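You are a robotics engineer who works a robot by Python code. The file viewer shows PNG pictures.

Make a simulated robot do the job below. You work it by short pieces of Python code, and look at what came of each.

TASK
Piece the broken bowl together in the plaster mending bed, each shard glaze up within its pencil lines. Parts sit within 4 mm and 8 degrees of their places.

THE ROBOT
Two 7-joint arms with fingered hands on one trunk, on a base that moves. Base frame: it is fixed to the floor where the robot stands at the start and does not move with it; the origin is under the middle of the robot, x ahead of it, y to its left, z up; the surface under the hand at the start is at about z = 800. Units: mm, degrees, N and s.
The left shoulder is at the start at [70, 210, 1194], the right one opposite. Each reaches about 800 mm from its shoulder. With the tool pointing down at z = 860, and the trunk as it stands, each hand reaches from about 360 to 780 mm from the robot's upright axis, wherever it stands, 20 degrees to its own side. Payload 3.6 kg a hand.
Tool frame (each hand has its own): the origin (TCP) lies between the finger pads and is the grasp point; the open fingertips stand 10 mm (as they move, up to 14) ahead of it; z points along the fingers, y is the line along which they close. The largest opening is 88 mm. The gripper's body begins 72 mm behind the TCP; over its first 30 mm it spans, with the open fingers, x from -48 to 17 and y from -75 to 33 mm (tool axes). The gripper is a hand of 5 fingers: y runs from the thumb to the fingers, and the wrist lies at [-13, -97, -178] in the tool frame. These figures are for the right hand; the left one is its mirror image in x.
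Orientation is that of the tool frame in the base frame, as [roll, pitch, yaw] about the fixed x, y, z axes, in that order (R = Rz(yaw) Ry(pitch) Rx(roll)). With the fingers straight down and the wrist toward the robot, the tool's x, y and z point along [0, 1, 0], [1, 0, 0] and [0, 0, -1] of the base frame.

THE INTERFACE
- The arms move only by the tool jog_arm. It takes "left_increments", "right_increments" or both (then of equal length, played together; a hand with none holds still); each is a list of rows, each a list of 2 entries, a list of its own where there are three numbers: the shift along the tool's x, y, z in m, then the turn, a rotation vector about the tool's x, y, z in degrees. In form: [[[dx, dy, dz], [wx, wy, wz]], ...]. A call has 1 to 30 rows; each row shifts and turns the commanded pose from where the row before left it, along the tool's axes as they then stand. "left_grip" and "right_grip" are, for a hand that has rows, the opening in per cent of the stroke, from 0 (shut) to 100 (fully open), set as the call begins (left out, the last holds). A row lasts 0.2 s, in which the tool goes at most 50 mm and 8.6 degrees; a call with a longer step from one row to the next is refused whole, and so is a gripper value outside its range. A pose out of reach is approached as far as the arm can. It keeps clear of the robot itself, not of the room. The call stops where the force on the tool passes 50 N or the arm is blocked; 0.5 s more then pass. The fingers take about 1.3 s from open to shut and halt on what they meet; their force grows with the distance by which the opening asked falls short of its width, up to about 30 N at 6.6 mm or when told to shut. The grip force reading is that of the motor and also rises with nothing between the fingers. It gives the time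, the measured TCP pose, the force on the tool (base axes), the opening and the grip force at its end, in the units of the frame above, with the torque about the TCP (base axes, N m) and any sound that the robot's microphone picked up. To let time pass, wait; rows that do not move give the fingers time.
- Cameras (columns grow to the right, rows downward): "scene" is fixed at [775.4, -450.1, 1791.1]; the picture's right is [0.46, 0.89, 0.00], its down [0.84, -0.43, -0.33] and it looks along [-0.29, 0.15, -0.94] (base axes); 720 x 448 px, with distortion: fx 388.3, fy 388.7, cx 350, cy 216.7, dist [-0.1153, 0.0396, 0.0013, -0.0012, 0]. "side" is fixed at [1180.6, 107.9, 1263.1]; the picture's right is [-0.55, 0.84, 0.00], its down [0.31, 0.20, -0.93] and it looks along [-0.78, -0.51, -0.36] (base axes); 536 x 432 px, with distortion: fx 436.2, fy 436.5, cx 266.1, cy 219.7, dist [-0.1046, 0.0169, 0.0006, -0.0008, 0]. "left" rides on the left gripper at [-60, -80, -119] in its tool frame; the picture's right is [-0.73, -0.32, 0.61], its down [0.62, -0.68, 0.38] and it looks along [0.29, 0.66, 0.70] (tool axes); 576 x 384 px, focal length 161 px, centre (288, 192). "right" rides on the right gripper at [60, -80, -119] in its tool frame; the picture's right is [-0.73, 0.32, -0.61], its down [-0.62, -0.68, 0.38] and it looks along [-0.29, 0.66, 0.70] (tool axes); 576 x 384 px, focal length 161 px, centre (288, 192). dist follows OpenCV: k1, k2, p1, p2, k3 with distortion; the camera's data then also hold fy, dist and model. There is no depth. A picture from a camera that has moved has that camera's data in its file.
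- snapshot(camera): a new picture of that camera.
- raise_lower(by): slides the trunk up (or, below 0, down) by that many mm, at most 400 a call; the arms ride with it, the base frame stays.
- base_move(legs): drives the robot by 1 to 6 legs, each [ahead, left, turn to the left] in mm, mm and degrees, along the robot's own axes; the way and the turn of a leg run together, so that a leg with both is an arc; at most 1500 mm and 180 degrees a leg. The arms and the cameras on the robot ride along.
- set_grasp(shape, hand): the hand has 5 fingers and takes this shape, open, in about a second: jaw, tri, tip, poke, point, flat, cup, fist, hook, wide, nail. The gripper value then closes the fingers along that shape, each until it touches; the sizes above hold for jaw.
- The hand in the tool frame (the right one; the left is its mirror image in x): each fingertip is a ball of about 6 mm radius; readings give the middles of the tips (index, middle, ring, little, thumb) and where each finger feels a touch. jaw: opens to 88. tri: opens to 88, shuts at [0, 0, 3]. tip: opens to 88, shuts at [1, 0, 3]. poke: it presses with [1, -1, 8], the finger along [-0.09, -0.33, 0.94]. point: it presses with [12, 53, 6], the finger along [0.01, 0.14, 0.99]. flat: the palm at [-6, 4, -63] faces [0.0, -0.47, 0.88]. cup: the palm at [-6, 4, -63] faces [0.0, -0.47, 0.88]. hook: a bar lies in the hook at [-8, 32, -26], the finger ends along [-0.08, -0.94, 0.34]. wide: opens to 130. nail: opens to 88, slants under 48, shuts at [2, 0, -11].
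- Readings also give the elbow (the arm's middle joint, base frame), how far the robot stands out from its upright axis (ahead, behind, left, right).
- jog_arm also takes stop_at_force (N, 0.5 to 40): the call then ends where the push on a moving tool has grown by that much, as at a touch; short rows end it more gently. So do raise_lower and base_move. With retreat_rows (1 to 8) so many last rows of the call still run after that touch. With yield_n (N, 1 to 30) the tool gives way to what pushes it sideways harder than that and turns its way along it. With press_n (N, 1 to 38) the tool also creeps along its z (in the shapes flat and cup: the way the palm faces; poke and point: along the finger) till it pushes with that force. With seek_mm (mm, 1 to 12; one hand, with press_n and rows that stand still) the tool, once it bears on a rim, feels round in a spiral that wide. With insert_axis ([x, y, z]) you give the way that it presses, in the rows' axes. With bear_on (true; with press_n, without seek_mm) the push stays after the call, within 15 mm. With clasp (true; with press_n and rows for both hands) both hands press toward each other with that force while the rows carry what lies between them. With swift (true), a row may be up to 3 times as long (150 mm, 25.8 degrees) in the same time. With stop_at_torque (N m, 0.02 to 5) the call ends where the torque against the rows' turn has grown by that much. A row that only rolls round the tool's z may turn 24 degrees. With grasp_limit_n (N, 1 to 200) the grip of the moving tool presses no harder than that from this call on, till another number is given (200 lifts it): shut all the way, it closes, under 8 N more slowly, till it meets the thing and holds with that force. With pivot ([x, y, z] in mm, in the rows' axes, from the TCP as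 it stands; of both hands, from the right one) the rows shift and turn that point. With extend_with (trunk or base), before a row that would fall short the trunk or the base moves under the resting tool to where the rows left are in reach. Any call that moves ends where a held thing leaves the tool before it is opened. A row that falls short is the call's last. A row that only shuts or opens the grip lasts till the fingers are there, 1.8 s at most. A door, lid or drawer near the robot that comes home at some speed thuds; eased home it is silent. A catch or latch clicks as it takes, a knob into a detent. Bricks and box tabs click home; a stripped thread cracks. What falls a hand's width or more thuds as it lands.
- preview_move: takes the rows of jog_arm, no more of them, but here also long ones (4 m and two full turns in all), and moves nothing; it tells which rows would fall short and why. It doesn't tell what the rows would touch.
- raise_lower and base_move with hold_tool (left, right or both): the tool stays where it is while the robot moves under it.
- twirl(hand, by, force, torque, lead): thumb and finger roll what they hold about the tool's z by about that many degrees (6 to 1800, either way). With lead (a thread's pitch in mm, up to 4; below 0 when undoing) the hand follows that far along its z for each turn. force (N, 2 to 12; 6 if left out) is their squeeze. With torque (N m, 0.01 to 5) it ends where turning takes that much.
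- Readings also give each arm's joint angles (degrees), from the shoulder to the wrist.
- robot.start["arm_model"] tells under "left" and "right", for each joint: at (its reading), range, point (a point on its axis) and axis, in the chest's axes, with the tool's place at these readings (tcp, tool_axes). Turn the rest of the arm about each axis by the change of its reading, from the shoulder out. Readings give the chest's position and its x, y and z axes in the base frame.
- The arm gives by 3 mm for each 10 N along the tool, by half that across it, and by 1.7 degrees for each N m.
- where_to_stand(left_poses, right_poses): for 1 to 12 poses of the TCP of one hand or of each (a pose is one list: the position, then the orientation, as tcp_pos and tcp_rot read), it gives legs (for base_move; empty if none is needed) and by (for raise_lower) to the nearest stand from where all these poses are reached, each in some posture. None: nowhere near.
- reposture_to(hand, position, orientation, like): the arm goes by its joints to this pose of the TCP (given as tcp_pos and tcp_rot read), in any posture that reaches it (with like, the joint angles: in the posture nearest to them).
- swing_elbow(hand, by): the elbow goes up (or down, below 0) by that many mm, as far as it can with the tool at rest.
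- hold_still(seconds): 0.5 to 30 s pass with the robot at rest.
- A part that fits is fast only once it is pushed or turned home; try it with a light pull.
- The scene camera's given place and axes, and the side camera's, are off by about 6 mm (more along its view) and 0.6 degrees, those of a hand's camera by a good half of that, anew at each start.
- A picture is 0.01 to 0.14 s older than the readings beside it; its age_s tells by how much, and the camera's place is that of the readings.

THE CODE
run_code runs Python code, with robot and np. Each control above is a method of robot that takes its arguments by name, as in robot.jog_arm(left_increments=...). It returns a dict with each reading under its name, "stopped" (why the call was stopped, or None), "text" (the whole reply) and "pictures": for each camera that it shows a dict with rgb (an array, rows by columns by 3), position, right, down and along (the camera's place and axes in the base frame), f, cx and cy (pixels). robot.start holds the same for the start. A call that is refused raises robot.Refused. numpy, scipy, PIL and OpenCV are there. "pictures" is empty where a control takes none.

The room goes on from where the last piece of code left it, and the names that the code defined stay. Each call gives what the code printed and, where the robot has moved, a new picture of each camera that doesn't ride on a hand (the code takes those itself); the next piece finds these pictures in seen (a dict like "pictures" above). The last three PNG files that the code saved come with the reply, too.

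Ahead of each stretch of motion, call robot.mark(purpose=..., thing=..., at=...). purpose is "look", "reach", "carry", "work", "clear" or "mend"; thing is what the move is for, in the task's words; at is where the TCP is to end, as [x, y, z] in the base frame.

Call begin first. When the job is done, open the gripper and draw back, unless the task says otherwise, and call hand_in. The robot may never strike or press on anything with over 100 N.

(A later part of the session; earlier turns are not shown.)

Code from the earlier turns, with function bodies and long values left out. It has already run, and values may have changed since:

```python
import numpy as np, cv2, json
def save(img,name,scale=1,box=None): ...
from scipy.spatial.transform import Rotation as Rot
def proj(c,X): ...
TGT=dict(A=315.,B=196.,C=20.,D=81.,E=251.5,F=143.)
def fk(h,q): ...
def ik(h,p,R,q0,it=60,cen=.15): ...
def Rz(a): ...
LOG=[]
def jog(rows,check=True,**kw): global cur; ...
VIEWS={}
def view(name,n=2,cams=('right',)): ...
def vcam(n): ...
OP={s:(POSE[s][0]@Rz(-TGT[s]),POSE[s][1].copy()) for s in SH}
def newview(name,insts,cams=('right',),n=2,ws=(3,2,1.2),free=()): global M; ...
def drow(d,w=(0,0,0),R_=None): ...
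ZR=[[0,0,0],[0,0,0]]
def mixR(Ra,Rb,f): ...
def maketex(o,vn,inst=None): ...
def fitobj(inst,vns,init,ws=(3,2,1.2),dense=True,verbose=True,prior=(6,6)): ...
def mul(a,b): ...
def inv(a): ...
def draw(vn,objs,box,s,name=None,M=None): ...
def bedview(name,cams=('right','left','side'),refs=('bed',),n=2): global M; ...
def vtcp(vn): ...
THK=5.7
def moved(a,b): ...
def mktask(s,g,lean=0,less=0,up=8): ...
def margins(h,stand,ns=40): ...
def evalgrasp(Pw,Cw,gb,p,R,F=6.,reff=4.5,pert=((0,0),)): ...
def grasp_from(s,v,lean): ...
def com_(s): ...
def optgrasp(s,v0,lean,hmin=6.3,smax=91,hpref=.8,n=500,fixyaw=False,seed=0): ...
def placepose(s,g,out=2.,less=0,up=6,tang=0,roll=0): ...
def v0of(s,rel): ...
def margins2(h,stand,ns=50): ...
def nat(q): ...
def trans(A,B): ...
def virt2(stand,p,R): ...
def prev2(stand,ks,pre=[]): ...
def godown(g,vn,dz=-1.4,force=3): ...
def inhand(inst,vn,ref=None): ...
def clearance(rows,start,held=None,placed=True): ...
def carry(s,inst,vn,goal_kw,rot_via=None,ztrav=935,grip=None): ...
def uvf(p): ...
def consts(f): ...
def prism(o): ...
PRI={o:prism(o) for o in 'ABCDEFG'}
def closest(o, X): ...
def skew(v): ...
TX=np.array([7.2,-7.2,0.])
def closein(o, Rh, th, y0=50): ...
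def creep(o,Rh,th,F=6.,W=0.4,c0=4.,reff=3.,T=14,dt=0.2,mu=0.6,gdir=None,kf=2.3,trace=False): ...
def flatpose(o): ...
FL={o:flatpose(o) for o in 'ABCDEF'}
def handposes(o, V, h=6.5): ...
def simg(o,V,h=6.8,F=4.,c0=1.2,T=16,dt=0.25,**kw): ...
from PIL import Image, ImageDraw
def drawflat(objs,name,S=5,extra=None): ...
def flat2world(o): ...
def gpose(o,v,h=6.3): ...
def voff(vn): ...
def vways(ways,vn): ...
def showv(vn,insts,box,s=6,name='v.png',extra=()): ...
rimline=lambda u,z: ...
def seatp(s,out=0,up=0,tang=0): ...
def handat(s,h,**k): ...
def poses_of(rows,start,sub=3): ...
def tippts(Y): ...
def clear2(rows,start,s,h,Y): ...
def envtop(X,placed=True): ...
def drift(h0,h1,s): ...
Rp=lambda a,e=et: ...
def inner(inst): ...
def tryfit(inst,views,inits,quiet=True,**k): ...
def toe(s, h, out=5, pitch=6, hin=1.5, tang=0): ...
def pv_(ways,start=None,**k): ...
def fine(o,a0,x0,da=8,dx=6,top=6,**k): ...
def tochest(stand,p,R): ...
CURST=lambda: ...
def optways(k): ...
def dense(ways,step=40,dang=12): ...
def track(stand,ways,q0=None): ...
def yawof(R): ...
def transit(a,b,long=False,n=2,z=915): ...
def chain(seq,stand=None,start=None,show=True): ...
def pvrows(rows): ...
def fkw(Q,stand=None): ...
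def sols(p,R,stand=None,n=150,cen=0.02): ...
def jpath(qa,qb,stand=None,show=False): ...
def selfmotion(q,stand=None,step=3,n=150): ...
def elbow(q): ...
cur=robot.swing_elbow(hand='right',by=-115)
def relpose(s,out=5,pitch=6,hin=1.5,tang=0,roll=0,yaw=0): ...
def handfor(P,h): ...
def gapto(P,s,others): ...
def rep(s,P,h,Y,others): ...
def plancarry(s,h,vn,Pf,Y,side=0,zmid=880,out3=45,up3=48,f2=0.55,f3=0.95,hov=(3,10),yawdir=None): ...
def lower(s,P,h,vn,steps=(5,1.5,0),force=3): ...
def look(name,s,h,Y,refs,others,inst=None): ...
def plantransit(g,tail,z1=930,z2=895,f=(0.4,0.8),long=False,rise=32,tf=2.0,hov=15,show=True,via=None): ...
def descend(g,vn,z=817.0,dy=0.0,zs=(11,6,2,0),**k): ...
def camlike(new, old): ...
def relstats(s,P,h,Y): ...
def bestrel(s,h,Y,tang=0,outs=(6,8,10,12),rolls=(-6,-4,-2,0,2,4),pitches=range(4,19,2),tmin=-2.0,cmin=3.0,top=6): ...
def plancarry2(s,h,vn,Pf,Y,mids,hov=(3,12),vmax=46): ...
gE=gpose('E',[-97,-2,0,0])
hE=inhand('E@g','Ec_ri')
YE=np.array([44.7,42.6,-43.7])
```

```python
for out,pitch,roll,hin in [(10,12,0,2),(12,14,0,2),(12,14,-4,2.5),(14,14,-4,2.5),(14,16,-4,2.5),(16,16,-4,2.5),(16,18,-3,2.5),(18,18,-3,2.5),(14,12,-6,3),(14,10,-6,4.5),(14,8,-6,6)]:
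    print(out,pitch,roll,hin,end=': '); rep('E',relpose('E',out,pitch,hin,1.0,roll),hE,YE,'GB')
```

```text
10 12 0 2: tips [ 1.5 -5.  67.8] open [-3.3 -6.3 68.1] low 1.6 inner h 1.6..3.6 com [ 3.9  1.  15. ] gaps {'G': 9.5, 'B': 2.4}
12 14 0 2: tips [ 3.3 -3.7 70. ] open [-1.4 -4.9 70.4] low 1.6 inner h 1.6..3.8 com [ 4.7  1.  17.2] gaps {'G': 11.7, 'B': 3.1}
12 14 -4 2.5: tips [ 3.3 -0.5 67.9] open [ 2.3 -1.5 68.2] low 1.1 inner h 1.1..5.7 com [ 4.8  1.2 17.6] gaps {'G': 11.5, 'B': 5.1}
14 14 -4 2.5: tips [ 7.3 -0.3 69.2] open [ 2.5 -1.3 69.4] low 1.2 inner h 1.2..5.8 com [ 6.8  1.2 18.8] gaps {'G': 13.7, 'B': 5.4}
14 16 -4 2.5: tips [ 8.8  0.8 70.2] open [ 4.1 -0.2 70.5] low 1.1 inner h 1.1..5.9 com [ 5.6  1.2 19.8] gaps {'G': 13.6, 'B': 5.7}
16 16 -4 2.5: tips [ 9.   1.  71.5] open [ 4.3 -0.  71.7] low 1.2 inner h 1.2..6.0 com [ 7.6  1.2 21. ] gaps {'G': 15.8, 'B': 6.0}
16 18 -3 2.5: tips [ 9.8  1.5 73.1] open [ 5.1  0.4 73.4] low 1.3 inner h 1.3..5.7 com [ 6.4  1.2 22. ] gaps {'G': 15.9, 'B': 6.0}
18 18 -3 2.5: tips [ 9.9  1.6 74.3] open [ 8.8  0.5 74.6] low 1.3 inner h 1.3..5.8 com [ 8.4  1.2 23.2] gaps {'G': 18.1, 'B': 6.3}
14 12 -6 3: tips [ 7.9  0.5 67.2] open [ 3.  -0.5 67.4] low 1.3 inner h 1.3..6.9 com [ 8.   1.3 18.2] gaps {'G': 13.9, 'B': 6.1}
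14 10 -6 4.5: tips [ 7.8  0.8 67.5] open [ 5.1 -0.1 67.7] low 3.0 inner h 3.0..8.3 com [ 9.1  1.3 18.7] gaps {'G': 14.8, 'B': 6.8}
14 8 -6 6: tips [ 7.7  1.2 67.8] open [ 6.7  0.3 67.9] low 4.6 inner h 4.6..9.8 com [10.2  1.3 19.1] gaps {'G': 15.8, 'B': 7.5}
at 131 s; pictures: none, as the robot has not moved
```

```python
PE=relpose('E',13,12,2.8,1.8,-5); rep('E',PE,hE,YE,'GB')
pf,Rf=handfor(PE,hE); Q=Rz(TGT['E']); print(pf)
rows=plancarry2('E',hE,'Ec_ri',PE,YE,[((625,-450,880),0.45),((745,-500,928),0.8),(pf+14*Q[:,0]+[-8,0,46],0.97)],hov=(2,13))
```

```text
tips [ 7.  -0.3 67.1] open [ 2.1 -1.2 67.3] low 1.1 inner h 1.1..6.5 com [ 7.   2.1 17.5] gaps {'G': 12.4, 'B': 5.9}
[ 836.6 -471.9  887.3]
12 rows; hover [ 836.  -473.8  900.3]
shard clearance [ 5.2 21.8 31.5 37.3 42.9 49.5 58.2 68.3 71.8  9.8 16.3 13.2]
tip clearance [  5.1  21.8  32.8  40.7  49.1  59.   71.4  79.2  92.8 101.1  25.6  11.7]
every row is in reach
at 131 s; pictures: scene, side
```

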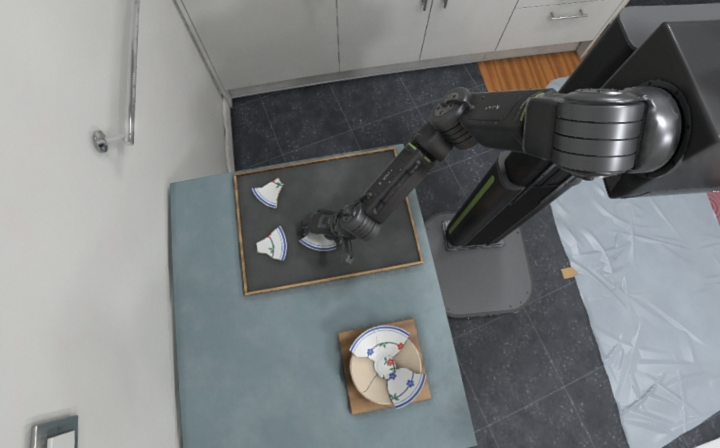

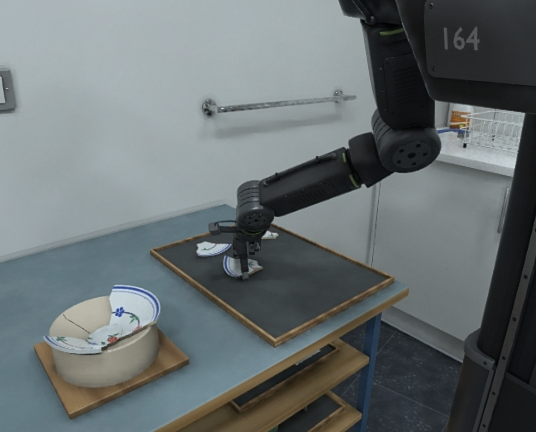

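```python
rows=plancarry2('E',hE,'Ec_ri',PE,YE,[((625,-455,885),0.45),((750,-512,940),0.8),(pf+14*Q[:,0]+[-4,0,56],0.97)],hov=(2,15))
pv,Rv=vtcp('Ec_ri')
def minclear(rows,s,h,vn):
    Bm=(PRI[s][::12]-[0,0,THK])@h[0].T+h[1]
    return min([((Bm@R_.T+p_)[:,2]-envtop(Bm@R_.T+p_)).min() for p_,R_ in poses_of(rows,vtcp(vn))][6:-3])
if minclear(rows,'E',hE,'Ec_ri')>17:
    robot.mark(purpose='carry',thing='wide shard with red flower and leaves',at=[float(x) for x in pf])
    jog(rows)
    hE2=look('Ed','E',hE,YE,('bed','G@b','C@b'),'GB')
    draw('Ed_ri',['bed','G@b','B@b','C@b','E@Ed'],(190,140,430,360),5,name='v.png')
    draw('Ed_si',['bed','G@b','B@b','C@b','E@Ed'],(20,240,180,390),6,name='v2.png')
```

```text
12 rows; hover [ 836.  -473.8  902.3]
shard clearance [ 5.3 22.5 33.4 40.3 47.1 55.2 65.9 78.  83.2 26.8 27.5 15.2]
tip clearance [  5.2  22.5  34.7  43.8  53.5  64.9  79.3  89.3 104.6 112.3  32.2  13.7]
every row is in reach
t 133.7 stop stopped in row 12 (right hand): the held thing left the tool; the commanded pose is now the measured one pos [776.5, -499.6, 939.1] rot [-179.5, -38.4, -106.5] F [0.2, 0.1, 0.0] T [0.07, -0.01, -0.01] w 59.8 ff 0.0
   tips [[7.4, 38.2, 3.7], [-8.4, 33.3, 3.6], [-0.4, -36.3, 1.9]] q [24.8, -4.1, 57.4, 77.0, -73.6, -80.9, 138.5] chest [711.8, 148.5, 1383.3]
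    right joints allow a turn about the tool's z of [180.0, -210.0]
    heard thud
    stopped in row 12 (right hand) the held thing left the tool; the commanded pose is now the measured one
{('Ed_ri', 'bed'): (28, 0.4), ('Ed_ri', 'G@b'): (24, 0.6), ('Ed_si', 'bed'): (50, 0.19), ('Ed_si', 'G@b'): (20, 0.3)}
vision tcp [ 775.4 -500.   940.2] minus reading [-1.1 -0.4  1.1]
E@Ed edges {'Ed_ri': 0, 'Ed_si': 0} dense ['Ed_ri'] sd [1.3 0.6 1.3 2.4 3.9 1.8]
drift [  4.9  -0.8 -13. ] [-19.2   2.8 -13.6]
E@Ed offset radial,tangential,z [ 49.3 -44.4  84.7] |d| 107.6 rot about radial,tangential,z [-30.2  -9.1   6.6]
Traceback (most recent call last):
  File "code141", line 9, in <module>
    hE2=look('Ed','E',hE,YE,('bed','G@b','C@b'),'GB')
  File "code118", line 9, in look
    h2=inhand(inst,name+'_ri'); drift(h,h2,s); err(inst); rep(s,OP[inst],h2,Y,others); return h2
                                                          ~~~^^^^^^^^^^^^^^^^^^^^^^^^
  File "code115", line 23, in rep
    print('tips',tc,'open',tc2,'low %.1f inner h %.1f..%.1f'%(hh[r<76].min(),hh[r0<30].min(),hh[r0<30].max()),'com',Q.T@c,'gaps',gapto(P,s,others))
                                                              ~~~~~~~~~~~~^^
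ValueError: zero-size array to reduction operation minimum which has no identity
at 134 s; pictures: scene, side
```

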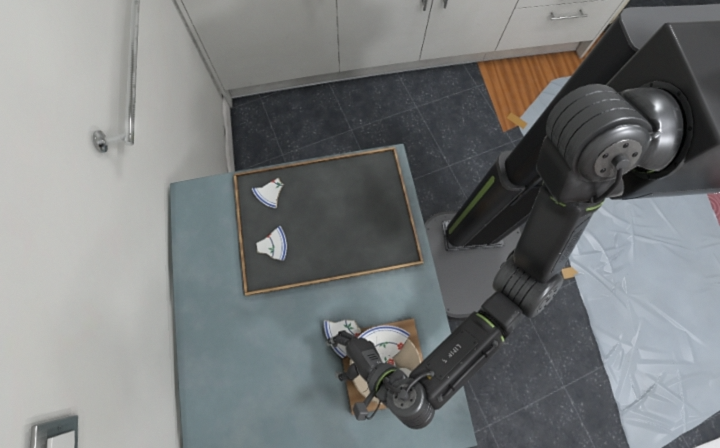

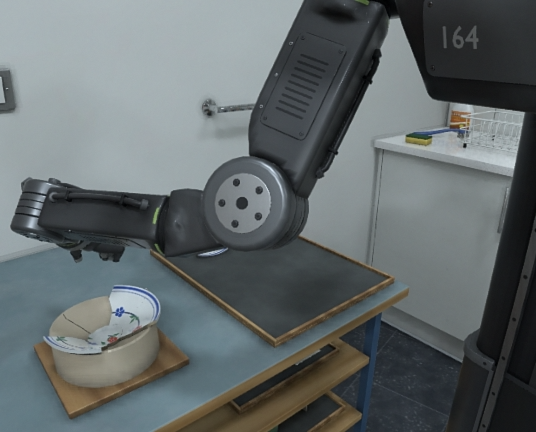

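```python
view('Ee',n=3,cams=('right','scene','side'))
save(VIEWS['Ee_ri']['rgb'],'r.png',scale=2)
save(VIEWS['Ee_sc']['rgb'],'sc.png',scale=7,box=(300,290,450,420))
print(cur['text'])
```

```text
time: 133.7
left_tcp_pos: [1174.1, -129.3, 1341.9]
left_tcp_rot: [-179.9, -0.1, 67.0]
left_contact_force: [-0.5, -0.2, 0.4]
left_wrist_torque: [0.02, 0.0, 0.01]
left_gripper_width: 87.9
left_finger_force: 0.0
left_shape: jaw
left_fingertips: [[-4.7, 49.3, 2.2], [9.7, 50.0, 3.3], [22.6, 49.7, 0.4], [36.3, 47.9, -15.6], [0.1, -49.6, 2.1]]
left_joint angles: [116.4, 6.5, -97.2, 86.0, 79.8, -81.0, 80.8]
left_elbow: [1113.4, 213.7, 1516.2]
right_tcp_pos: [776.5, -499.6, 939.1]
right_tcp_rot: [-179.5, -38.4, -106.5]
right_contact_force: [0.2, 0.1, 0.0]
right_wrist_torque: [0.07, -0.01, -0.01]
right_gripper_width: 59.8
right_finger_force: 0.0
right_shape: tri
right_fingertips: [[7.4, 38.2, 3.7], [-8.4, 33.3, 3.6], [-21.1, -5.6, -45.6], [-30.0, -6.9, -52.5], [-0.4, -36.3, 1.9]]
right_joint angles: [24.8, -4.1, 57.4, 77.0, -73.6, -80.9, 138.5]
right_elbow: [821.2, -125.9, 1110.2]
right joints allow a turn about the tool's z of: [180.0, -210.0]
trunk travel left (down, up): [-918.0, 22.0]
robot x, y, heading: [710.8, 149.4, -22.8]
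stands out: [601.0, 267.0, 276.0, 593.0]
chest position: [711.8, 148.5, 1383.3]
chest axes: [[0.9203, -0.3912, -0.0023], [0.3912, 0.9203, 0.0014], [0.0015, -0.0022, 1.0]]
heard: thud
stopped in row 12 (right hand): the held thing left the tool; the commanded pose is now the measured one
at 136 s; pictures: r.png, sc.png
```

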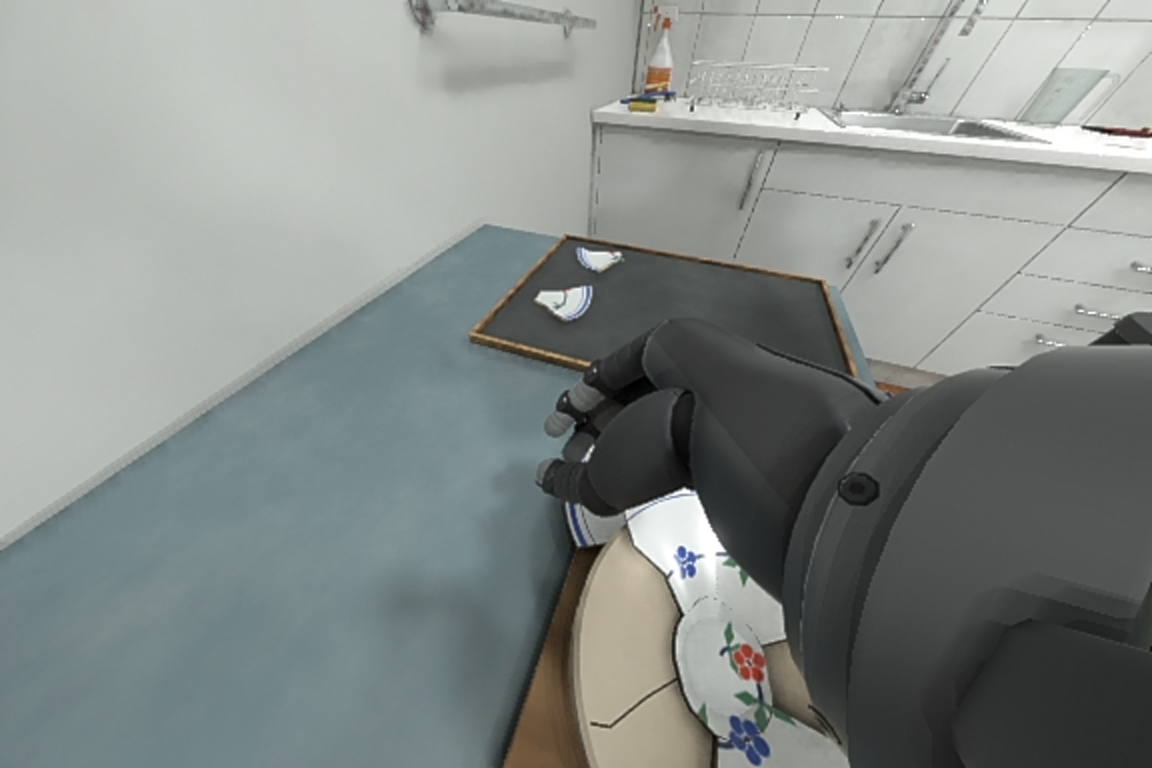

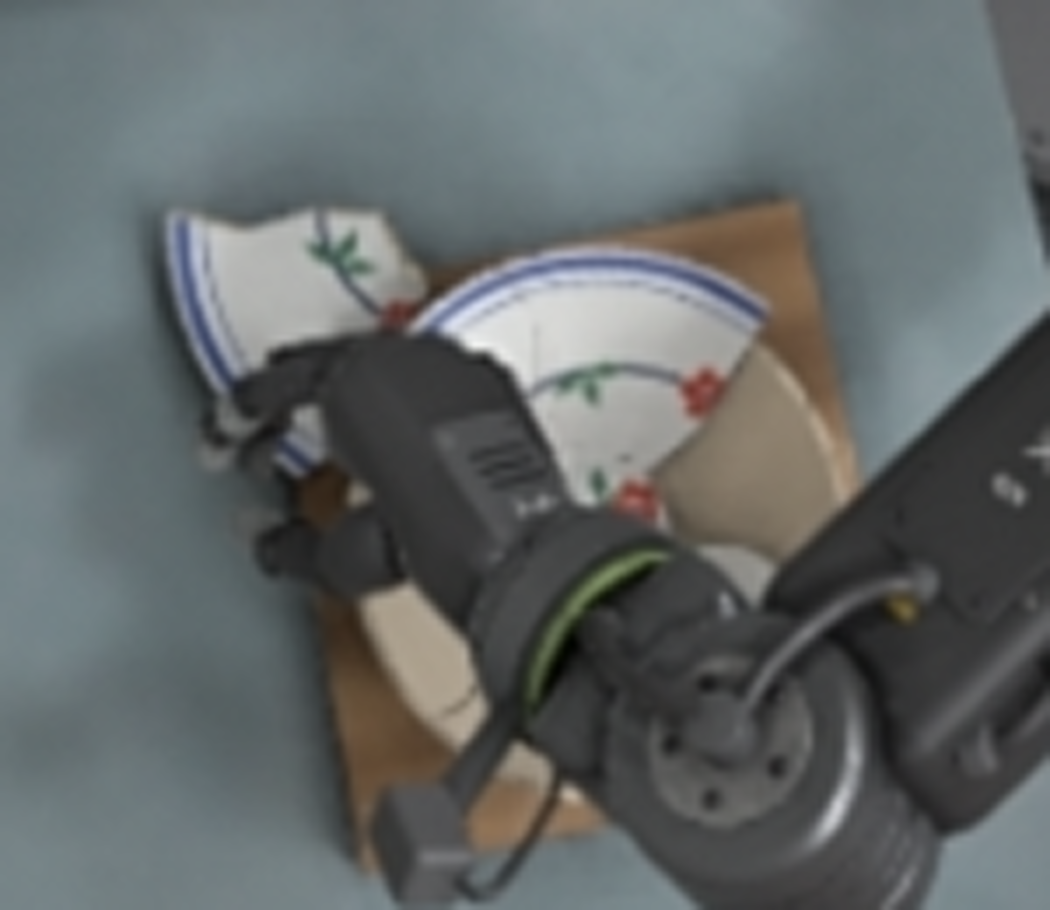

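```python
for l in LOG:
    if 'right_touch' in l and l['right_finger_force']>1.5:
        tp=np.array([l['right_fingertips'][i] for i in (0,1,4)]); s=''
        for k,i in enumerate((0,1,4)):
            t=l['right_touch'][i]
            if t is None: s+='   ---                    '; continue
            n=np.array(t)-np.r_[TX[k],tp[k,1],3.0]; s+=' | %s r%.1f'%(n,np.linalg.norm(n))
        print(l['time'],'w',l['right_gripper_width'],'ff',l['right_finger_force'],s)
```

```text
15.6 w 48.0 ff 5.9  | [-1.2 -3.6  0.3] r3.8 | [-0.3 -4.4  0.1] r4.4 | [0.6 4.7 0.3] r4.7
20.1 w 48.6 ff 5.4  | [-1.6 -3.6  0.7] r4.0 | [ 0.2 -3.7  0.3] r3.7 | [1.4 4.8 0.1] r5.0
21.6 w 46.7 ff 6.0  | [-1.5 -3.9  0.3] r4.2 | [ 0.8 -4.7  1. ] r4.9 | [ 0.1  5.  -0.9] r5.1
31.4 w 74.0 ff 5.2  | [ 2.3 -2.3  3.2] r4.6 | [-0.9 -1.4  3.9] r4.2 | [-0.2  3.3  2. ] r3.9
53.4 w 56.1 ff 6.2  | [ 0.9 -3.5  1.2] r3.8 | [ 1.4 -5.1  0.8] r5.3 | [0.9 4.7 0. ] r4.8
54.6 w 57.2 ff 5.6  | [ 0.5 -4.   1.4] r4.3 | [ 0.8 -4.9  0.3] r5.0 | [ 1.7  3.  -0.6] r3.5
63.4 w 64.5 ff 3.1  | [ 1.8 -3.9  1.3] r4.5 | [ 0.6 -3.1  2.9] r4.3 | [0.9 5.1 1.1] r5.3
66.4 w 64.7 ff 2.4  | [ 1.4 -4.4  1. ] r4.7 | [ 1.6 -4.2  0.5] r4.5 | [0.1 5.3 1.1] r5.4
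68.4 w 64.7 ff 2.6  | [ 1.6 -4.1  0.8] r4.5 | [ 1.1 -3.8  0.7] r4.0 | [1.3 4.8 0.9] r5.1
69.7 w 64.7 ff 3.1  | [ 2.4 -4.2  1.4] r5.0 | [ 0.4 -3.5  0.5] r3.6 | [0.2 4.  1.3] r4.2
70.2 w 64.7 ff 3.1  | [ 2.1 -4.3  1.4] r5.0 | [ 1.3 -3.5  1.4] r4.0 | [0.4 3.2 1.8] r3.7
72.5 w 67.0 ff 2.8  | [ 0.6 -4.6  3.9] r6.1 | [ 0.7 -5.6  3.1] r6.4 | [1.7 2.6 2.2] r3.8
74.2 w 60.6 ff 3.3  | [ 0.4 -2.1  4.7] r5.2 | [ 0.6 -2.6  3.5] r4.4 | [1.4 2.  5. ] r5.6
75.0 w 52.1 ff 2.3  | [ 0.2 -1.   5.2] r5.3 | [ 3.  -0.9  5. ] r5.9 | [-0.6 -1.9  6.2] r6.5
88.1 w 58.6 ff 3.3  | [ 0.  -4.1 -0.4] r4.1 | [-2.5 -1.2  4.8] r5.5 | [-1.9  4.4  0. ] r4.8
91.1 w 58.1 ff 2.7  | [-1.7 -3.9 -0.1] r4.3 | [-1.2 -4.5  0.1] r4.7 | [-0.8  5.2  0.4] r5.3
92.8 w 57.6 ff 3.2  | [-1.1 -4.5  1.1] r4.8 | [-0.1 -5.1  0. ] r5.1 | [-1.   4.9  0.1] r5.0
103.6 w 69.8 ff 2.8  | [ 2.2 -4.1 -1.8] r5.0 | [-0.6 -0.3  4.1] r4.2 | [ 1.5  5.7 -0.1] r5.9
108.0 w 72.5 ff 2.8  | [ 2.2 -5.6 -1.1] r6.1 | [ 1.4 -3.8  1.7] r4.4 | [ 1.1  5.1 -0.1] r5.2
109.2 w 72.7 ff 2.9  | [ 1.9 -5.2 -0.7] r5.6 | [ 2.5 -3.1  2. ] r4.5 | [1.2 5.4 0. ] r5.5
109.9 w 70.3 ff 2.8  | [ 2.  -6.2 -1.1] r6.6 | [ 2.5 -2.9  1.9] r4.3 | [-0.7  3.1  1.2] r3.4
131.0 w 76.1 ff 3.2  | [ 3.2 -4.3  1.6] r5.6 | [-1.5 -3.6  0.7] r4.0 | [ 1.8  4.3 -3.2] r5.7
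at 136 s; pictures: none, as the robot has not moved
```

```python
def jdq(Q,T):
    # integral of the velocity-product acceleration of the TCP, in tool axes (mm/s)
    n=len(Q); dt=T/(n-1); qd=np.gradient(Q,dt,axis=0); e=0.02; out=[]
    P0,R0_=fk('right',Q)[:2]; Pa=fk('right',Q+qd*e)[0]; Pb=fk('right',Q-qd*e)[0]
    a=(Pa+Pb-2*P0)/e**2
    return -np.cumsum(np.einsum('nji,nj->ni',R0_,a),axis=0)*dt
def qpath(pa,pb,qa,qb,stand=None,n=41,zarc=45):
    st=CURST() if stand is None else stand; Q=[]
    for f in np.linspace(0,1,n):
        p=pa[0]+(pb[0]-pa[0])*f+[0,0,zarc*np.sin(np.pi*f)]; R=mixR(pa[1],pb[1],f); pc,Rc=tochest(st,p,R)
        q0=(qa+(qb-qa)*f) if not Q else Q[-1]*0.7+0.3*(qa+(qb-qa)*f)
        Q.append(ik('right',pc[None],Rc[None],q0[None],it=25,cen=0.0)[0][0])
    from scipy.ndimage import gaussian_filter1d
    return gaussian_filter1d(np.array(Q),1,axis=0,mode='nearest')
def lp(t):
    l=[x for x in LOG if abs(x['time']-t)<0.01][0]; return (np.array(l['right_tcp_pos']),Rot.from_euler('xyz',l['right_tcp_rot'],degrees=True).as_matrix()),np.array(l['right_joint angles'])
for nm,t0_,t1_,T,meas in [('F ok',63.4,66.4,2.4,(0.4,0.3,0.5)),('B',88.1,91.1,2.4,(0.2,0.1,1.1)),('C',103.6,108.0,3.8,(0.35,0.6,2.7)),('E lost',131.0,133.7,2.0,None),('F lost',54.6,57.1,1.8,None)]:
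    (pa,qa_),(pb,qb_)=lp(t0_),lp(t1_); Q=qpath(pa,pb,qa_,qb_,zarc=30 if meas else 0); D=jdq(Q,T)
    print(nm,'dq',(qb_-qa_).round(),'integral',D[-1].round(),'max z',D[:,2].max().round(),'measured',meas)
```

```text
F ok dq [ 31. -15.   1. -40.  36. -33.  56.] integral [ 50. -48. 122.] max z 122.0 measured (0.4, 0.3, 0.5)
B dq [  37.    1.  -47.   34. -134.  -42.   84.] integral [446. -32. 381.] max z 381.0 measured (0.2, 0.1, 1.1)
C dq [ 36.  -6. -15.  37. -59.  48. 180.] integral [-123.  -86.  234.] max z 234.0 measured (0.35, 0.6, 2.7)
E lost dq [ 65. -15.  14.  -8. -70. -28.  54.] integral [ 33.  28. 203.] max z 203.0 measured None
F lost dq [ 10.   9.  13.  -3.  50. -13.  12.] integral [66. 28. 25.] max z 25.0 measured None
at 136 s; pictures: none, as the robot has not moved
```

```python
import cv2
def crop(vn,box,s=9,gam=0.7):
    a=VIEWS[vn].get('f32',VIEWS[vn]['rgb']); a=np.asarray(VIEWS[vn]['rgb'],float)[box[1]:box[3],box[0]:box[2]]/255
    a=(255*a**gam).clip(0,255).astype(np.uint8); a=cv2.resize(a,None,fx=s,fy=s,interpolation=cv2.INTER_CUBIC)
    cv2.putText(a,vn,(5,18),0,0.6,(255,255,0),1); return a
vs=['Fm_ri','Fn_ri','Ft_ri','Fu_ri','Cc_ri','Cd_ri','Ec_ri','Bd_ri']
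A_=np.vstack([np.hstack([crop(v,(244,245,288,287),10) for v in vs[:4]]),np.hstack([crop(v,(244,245,288,287),10) for v in vs[4:]])])
Image.fromarray(A_).save('thumbs.png')
A_=np.vstack([np.hstack([crop(v,(274,172,318,214),10) for v in vs[:4]]),np.hstack([crop(v,(274,172,318,214),10) for v in vs[4:]])])
Image.fromarray(A_).save('fingers.png')
```

```text
at 136 s; pictures: thumbs.png, fingers.png
```

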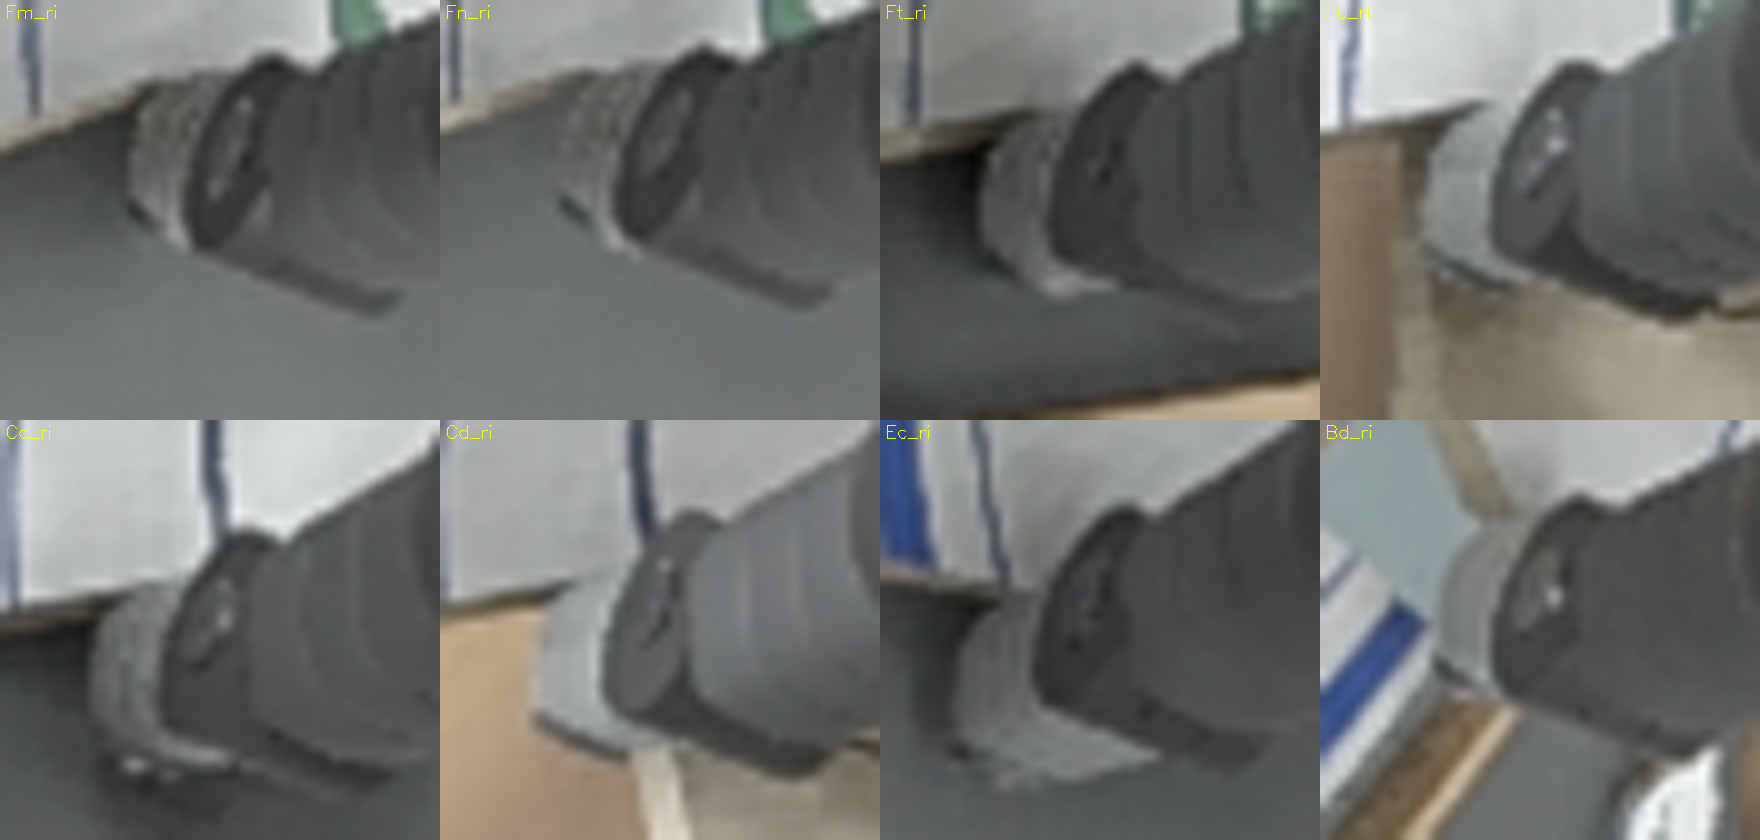

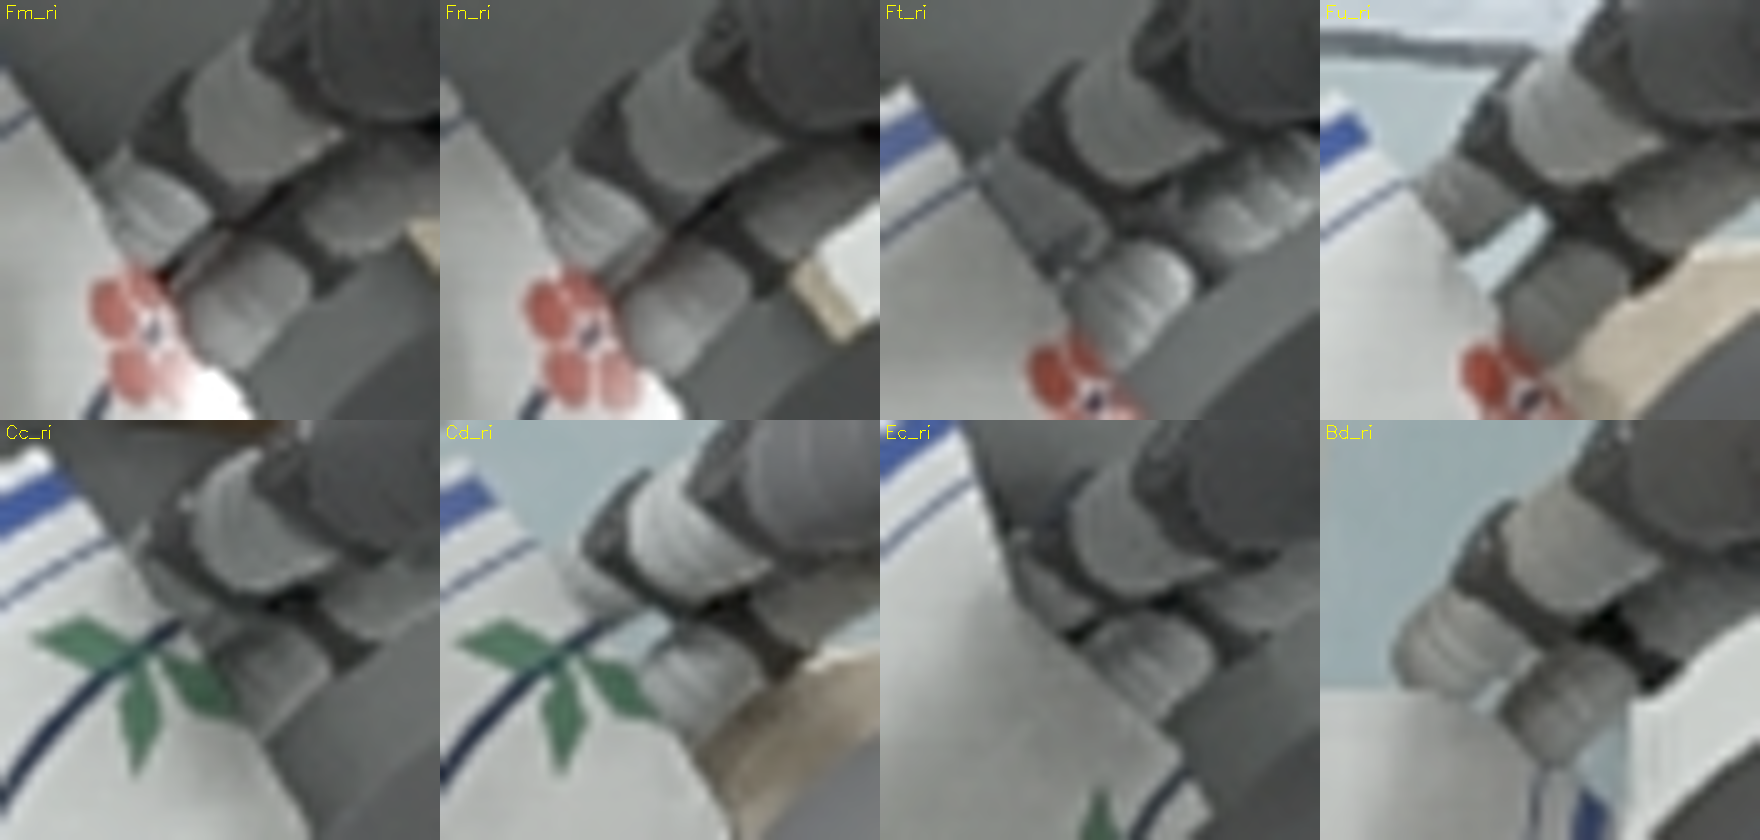

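```python
bedview('Ef',cams=('right','scene','side'),refs=('bed','G@b','B@b','C@b'),n=3)
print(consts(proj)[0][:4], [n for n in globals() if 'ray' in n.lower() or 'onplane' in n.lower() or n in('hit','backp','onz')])
from scipy.optimize import least_squares
def onz(vn,px,z):
    c=vcam(vn); return np.r_[least_squares(lambda x:proj(c,np.array([[x[0],x[1],z]]))[0]-px,[750,-450.]).x,z]
sc=lambda x,y:np.array([300+(x+.5)/7-.5,290+(y+.5)/7-.5])
for nm,px in [('rimB',sc(168,212)),('concave',sc(240,228)),('convex',sc(315,208)),('innerB',sc(378,210)),('rimA',sc(303,476)),('board NE',sc(797,203)),('board SW',sc(362,868))]:
    print(nm,onz('Ef_sc',px,818))
print(onz('Ef_ri',np.array([579/2,546/2]),825))
save(VIEWS['Ef_ri']['rgb'],'r.png',scale=8,box=(250,190,360,330))
```

```text
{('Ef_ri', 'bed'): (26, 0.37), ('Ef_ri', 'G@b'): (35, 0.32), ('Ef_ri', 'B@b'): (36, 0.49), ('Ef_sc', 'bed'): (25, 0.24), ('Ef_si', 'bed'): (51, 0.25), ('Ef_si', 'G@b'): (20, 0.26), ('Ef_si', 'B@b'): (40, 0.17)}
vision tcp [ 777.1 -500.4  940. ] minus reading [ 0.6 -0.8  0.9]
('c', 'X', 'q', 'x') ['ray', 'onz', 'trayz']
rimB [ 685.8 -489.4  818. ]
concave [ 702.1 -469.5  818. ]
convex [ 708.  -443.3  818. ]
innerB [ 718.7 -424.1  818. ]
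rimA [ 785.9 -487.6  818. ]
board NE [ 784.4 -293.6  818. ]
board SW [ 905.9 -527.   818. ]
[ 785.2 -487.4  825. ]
at 136 s; pictures: r.png
```

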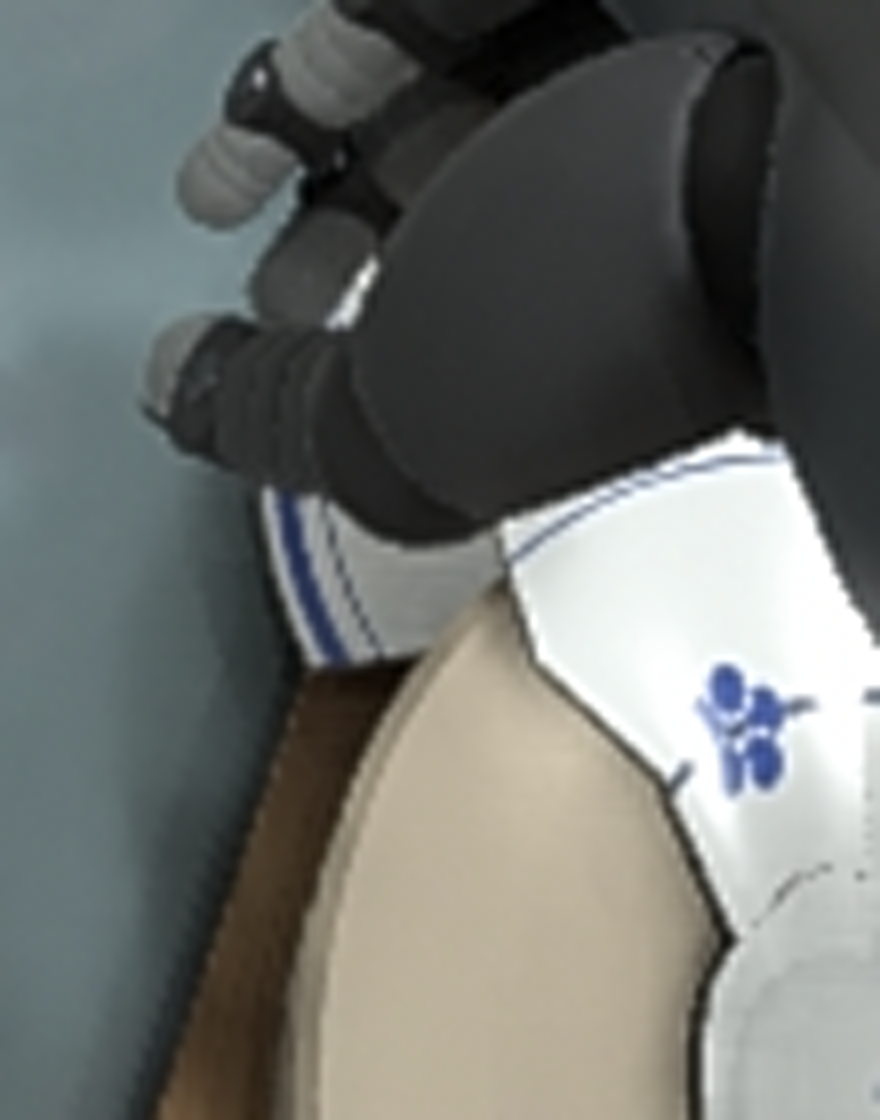

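```python
ol=PRI['E']@FL['E'][0].T+FL['E'][1]
def near(xy): return PRI['E'][np.argmin(np.linalg.norm(ol[:,:2]-xy,axis=1))]
kp={'rimB':(23.5,-52.5),'concave':(4.3,-35),'convex':(-21.3,-30.6),'innerB':(-41.8,-17),'rimA':(24,46.7)}
obs=[('Ef_sc','rimB',sc(168,212)),('Ef_sc','concave',sc(240,228)),('Ef_sc','convex',sc(315,208)),('Ef_sc','innerB',sc(378,210)),('Ef_sc','rimA',sc(303,476)),('Ef_ri','rimA',np.array([250+310/8-.45,190+667/8-.45]))]
def Epose(x):
    Rr=Rot.from_euler('xyz',x[3:],degrees=True).as_matrix(); return (Rr@FL['E'][0],Rr@FL['E'][1]+x[:3])
def res(x):
    P=Epose(x); return np.concatenate([proj(vcam(v),(P[0]@near(kp[k])+P[1])[None])[0]-px for v,k,px in obs]+[x[3:5]/25,[(x[2]-812)/10]])
x=least_squares(res,[738,-468,812,0,0,-89.]).x; print(x,res(x))
for rl in (0,8,-8):
    y=x.copy(); y[3]+=rl
    fitobj('E@f',['Ef_sc','Ef_ri'],Epose(y),prior=(8,10)); Pp=mul(OP['E@f'],inv(FL['E'])); print(Pp[1],Rot.from_matrix(Pp[0]).as_euler('xyz',degrees=True))
draw('Ef_sc',['bed','B@b','E@f'],(305,300,400,380),10,name='v.png')
draw('Ef_ri',['bed','B@b','E@f'],(250,190,360,300),8,name='v2.png')
# board corners by two views
from numpy.linalg import lstsq
save(VIEWS['Es_si']['rgb'],'si.png',scale=5,box=(20,300,210,430))
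```

```text
[ 737.4 -466.   814.8   -4.6   -4.8  -89. ] [-0.  -0.3 -0.1  0.2 -0.5 -0.3  0.4  0.6 -0.5 -0.1  0.4  0.2 -0.2 -0.2  0.3]
E@f edges {'Ef_sc': 23, 'Ef_ri': 14} dense ['Ef_sc', 'Ef_ri'] sd [0.3 0.1 0.9 0.9 1.1 0.3]
[ 739.2 -465.3  811. ] [  3.8  -0.3 -88.9]
E@f edges {'Ef_sc': 23, 'Ef_ri': 17} dense ['Ef_sc', 'Ef_ri'] sd [0.4 0.1 1.1 0.9 1.  0.4]
[ 739.7 -464.6  817.2] [  7.6   9.5 -88.2]
E@f edges {'Ef_sc': 23, 'Ef_ri': 14} dense ['Ef_sc', 'Ef_ri'] sd [0.3 0.1 0.9 0.9 1.1 0.3]
[ 739.2 -465.3  810.9] [  3.9  -0.3 -88.9]
at 136 s; pictures: v.png, v2.png, si.png
```

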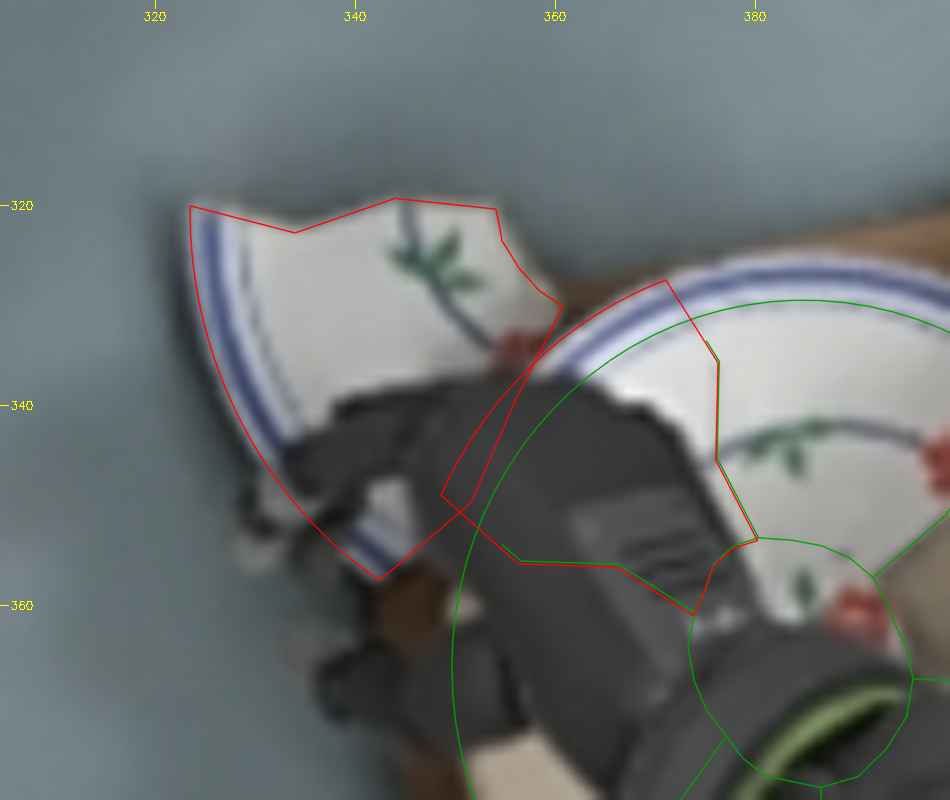

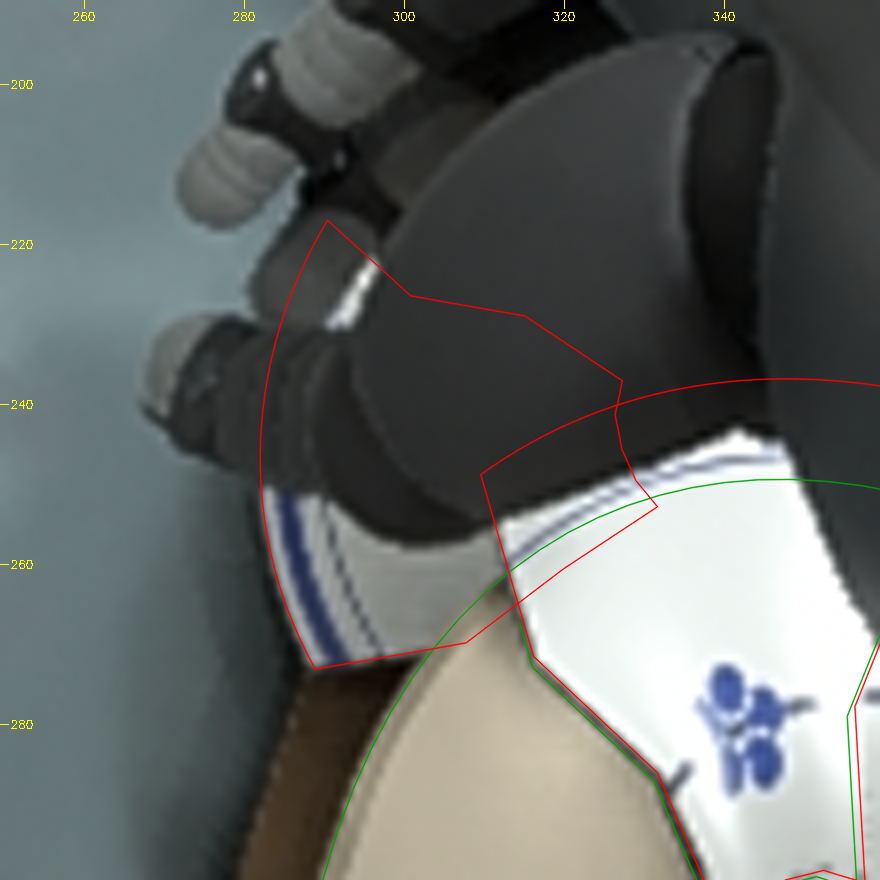

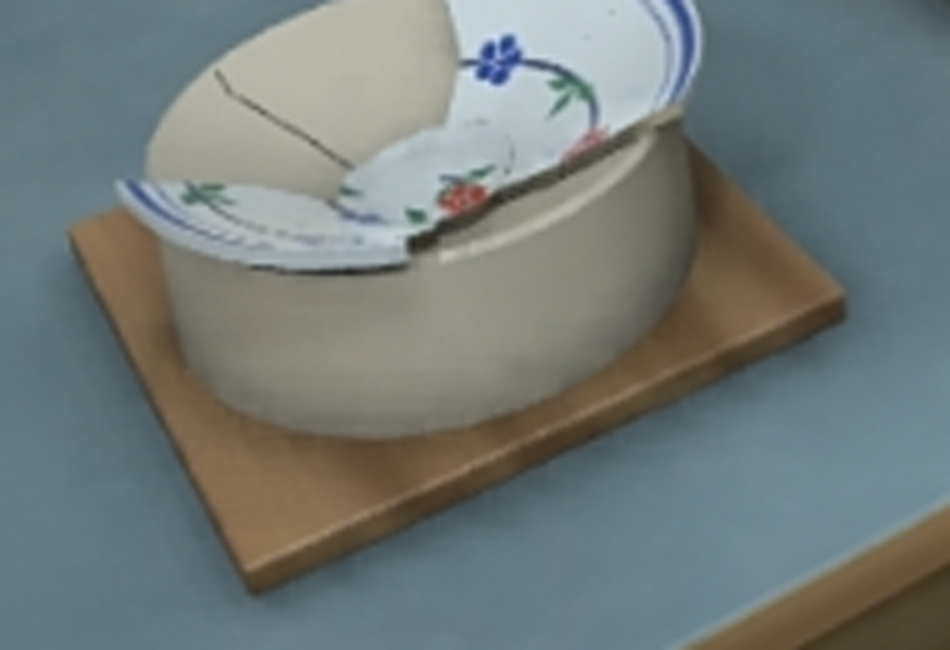

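```python
def tri(obs,x0=(800,-400,810.)):
    r=least_squares(lambda x:np.concatenate([proj(vcam(v),x[None])[0]-np.array(px) for v,px in obs]),np.array(x0,float)); return r.x,np.abs(r.fun).max().round(2)
si=lambda x,y:np.array([20+(x+.5)/5-.5,300+(y+.5)/5-.5])
save(VIEWS['Es_sc']['rgb'],'sc.png',scale=8,box=(325,305,445,425))
NE,e1=tri([('Es_si',si(845,295)),('Ef_sc',sc(797,203))]); SW,e2=tri([('Es_si',si(70,230)),('Ef_sc',sc(362,868))]); print(NE,e1,SW,e2,(NE+SW)/2,np.linalg.norm(NE-SW)/2**.5)
SE=onz('Es_si',si(250,573),(NE[2]+SW[2])/2); print('SE',SE,'NW',NE+SW-SE)
for top,pxb in ((SE,si(254,596)),(NE,si(845,321))):
    r=least_squares(lambda z:proj(vcam('Es_si'),np.array([[top[0],top[1],z[0]]]))[0]-pxb,[800.]); print('table z',r.x,r.fun)
```

```text
[ 783.7 -292.   812.3] 0.38 [ 907.4 -527.8  811. ] 0.31 [ 845.5 -409.9  811.7] 188.27343115301946
SE [ 962.7 -346.7  811.7] NW [ 728.4 -473.2  811.7]
table z [803.3] [ 0.4 -0.1]
table z [802.1] [ 0.2 -0. ]
at 136 s; pictures: sc.png
```

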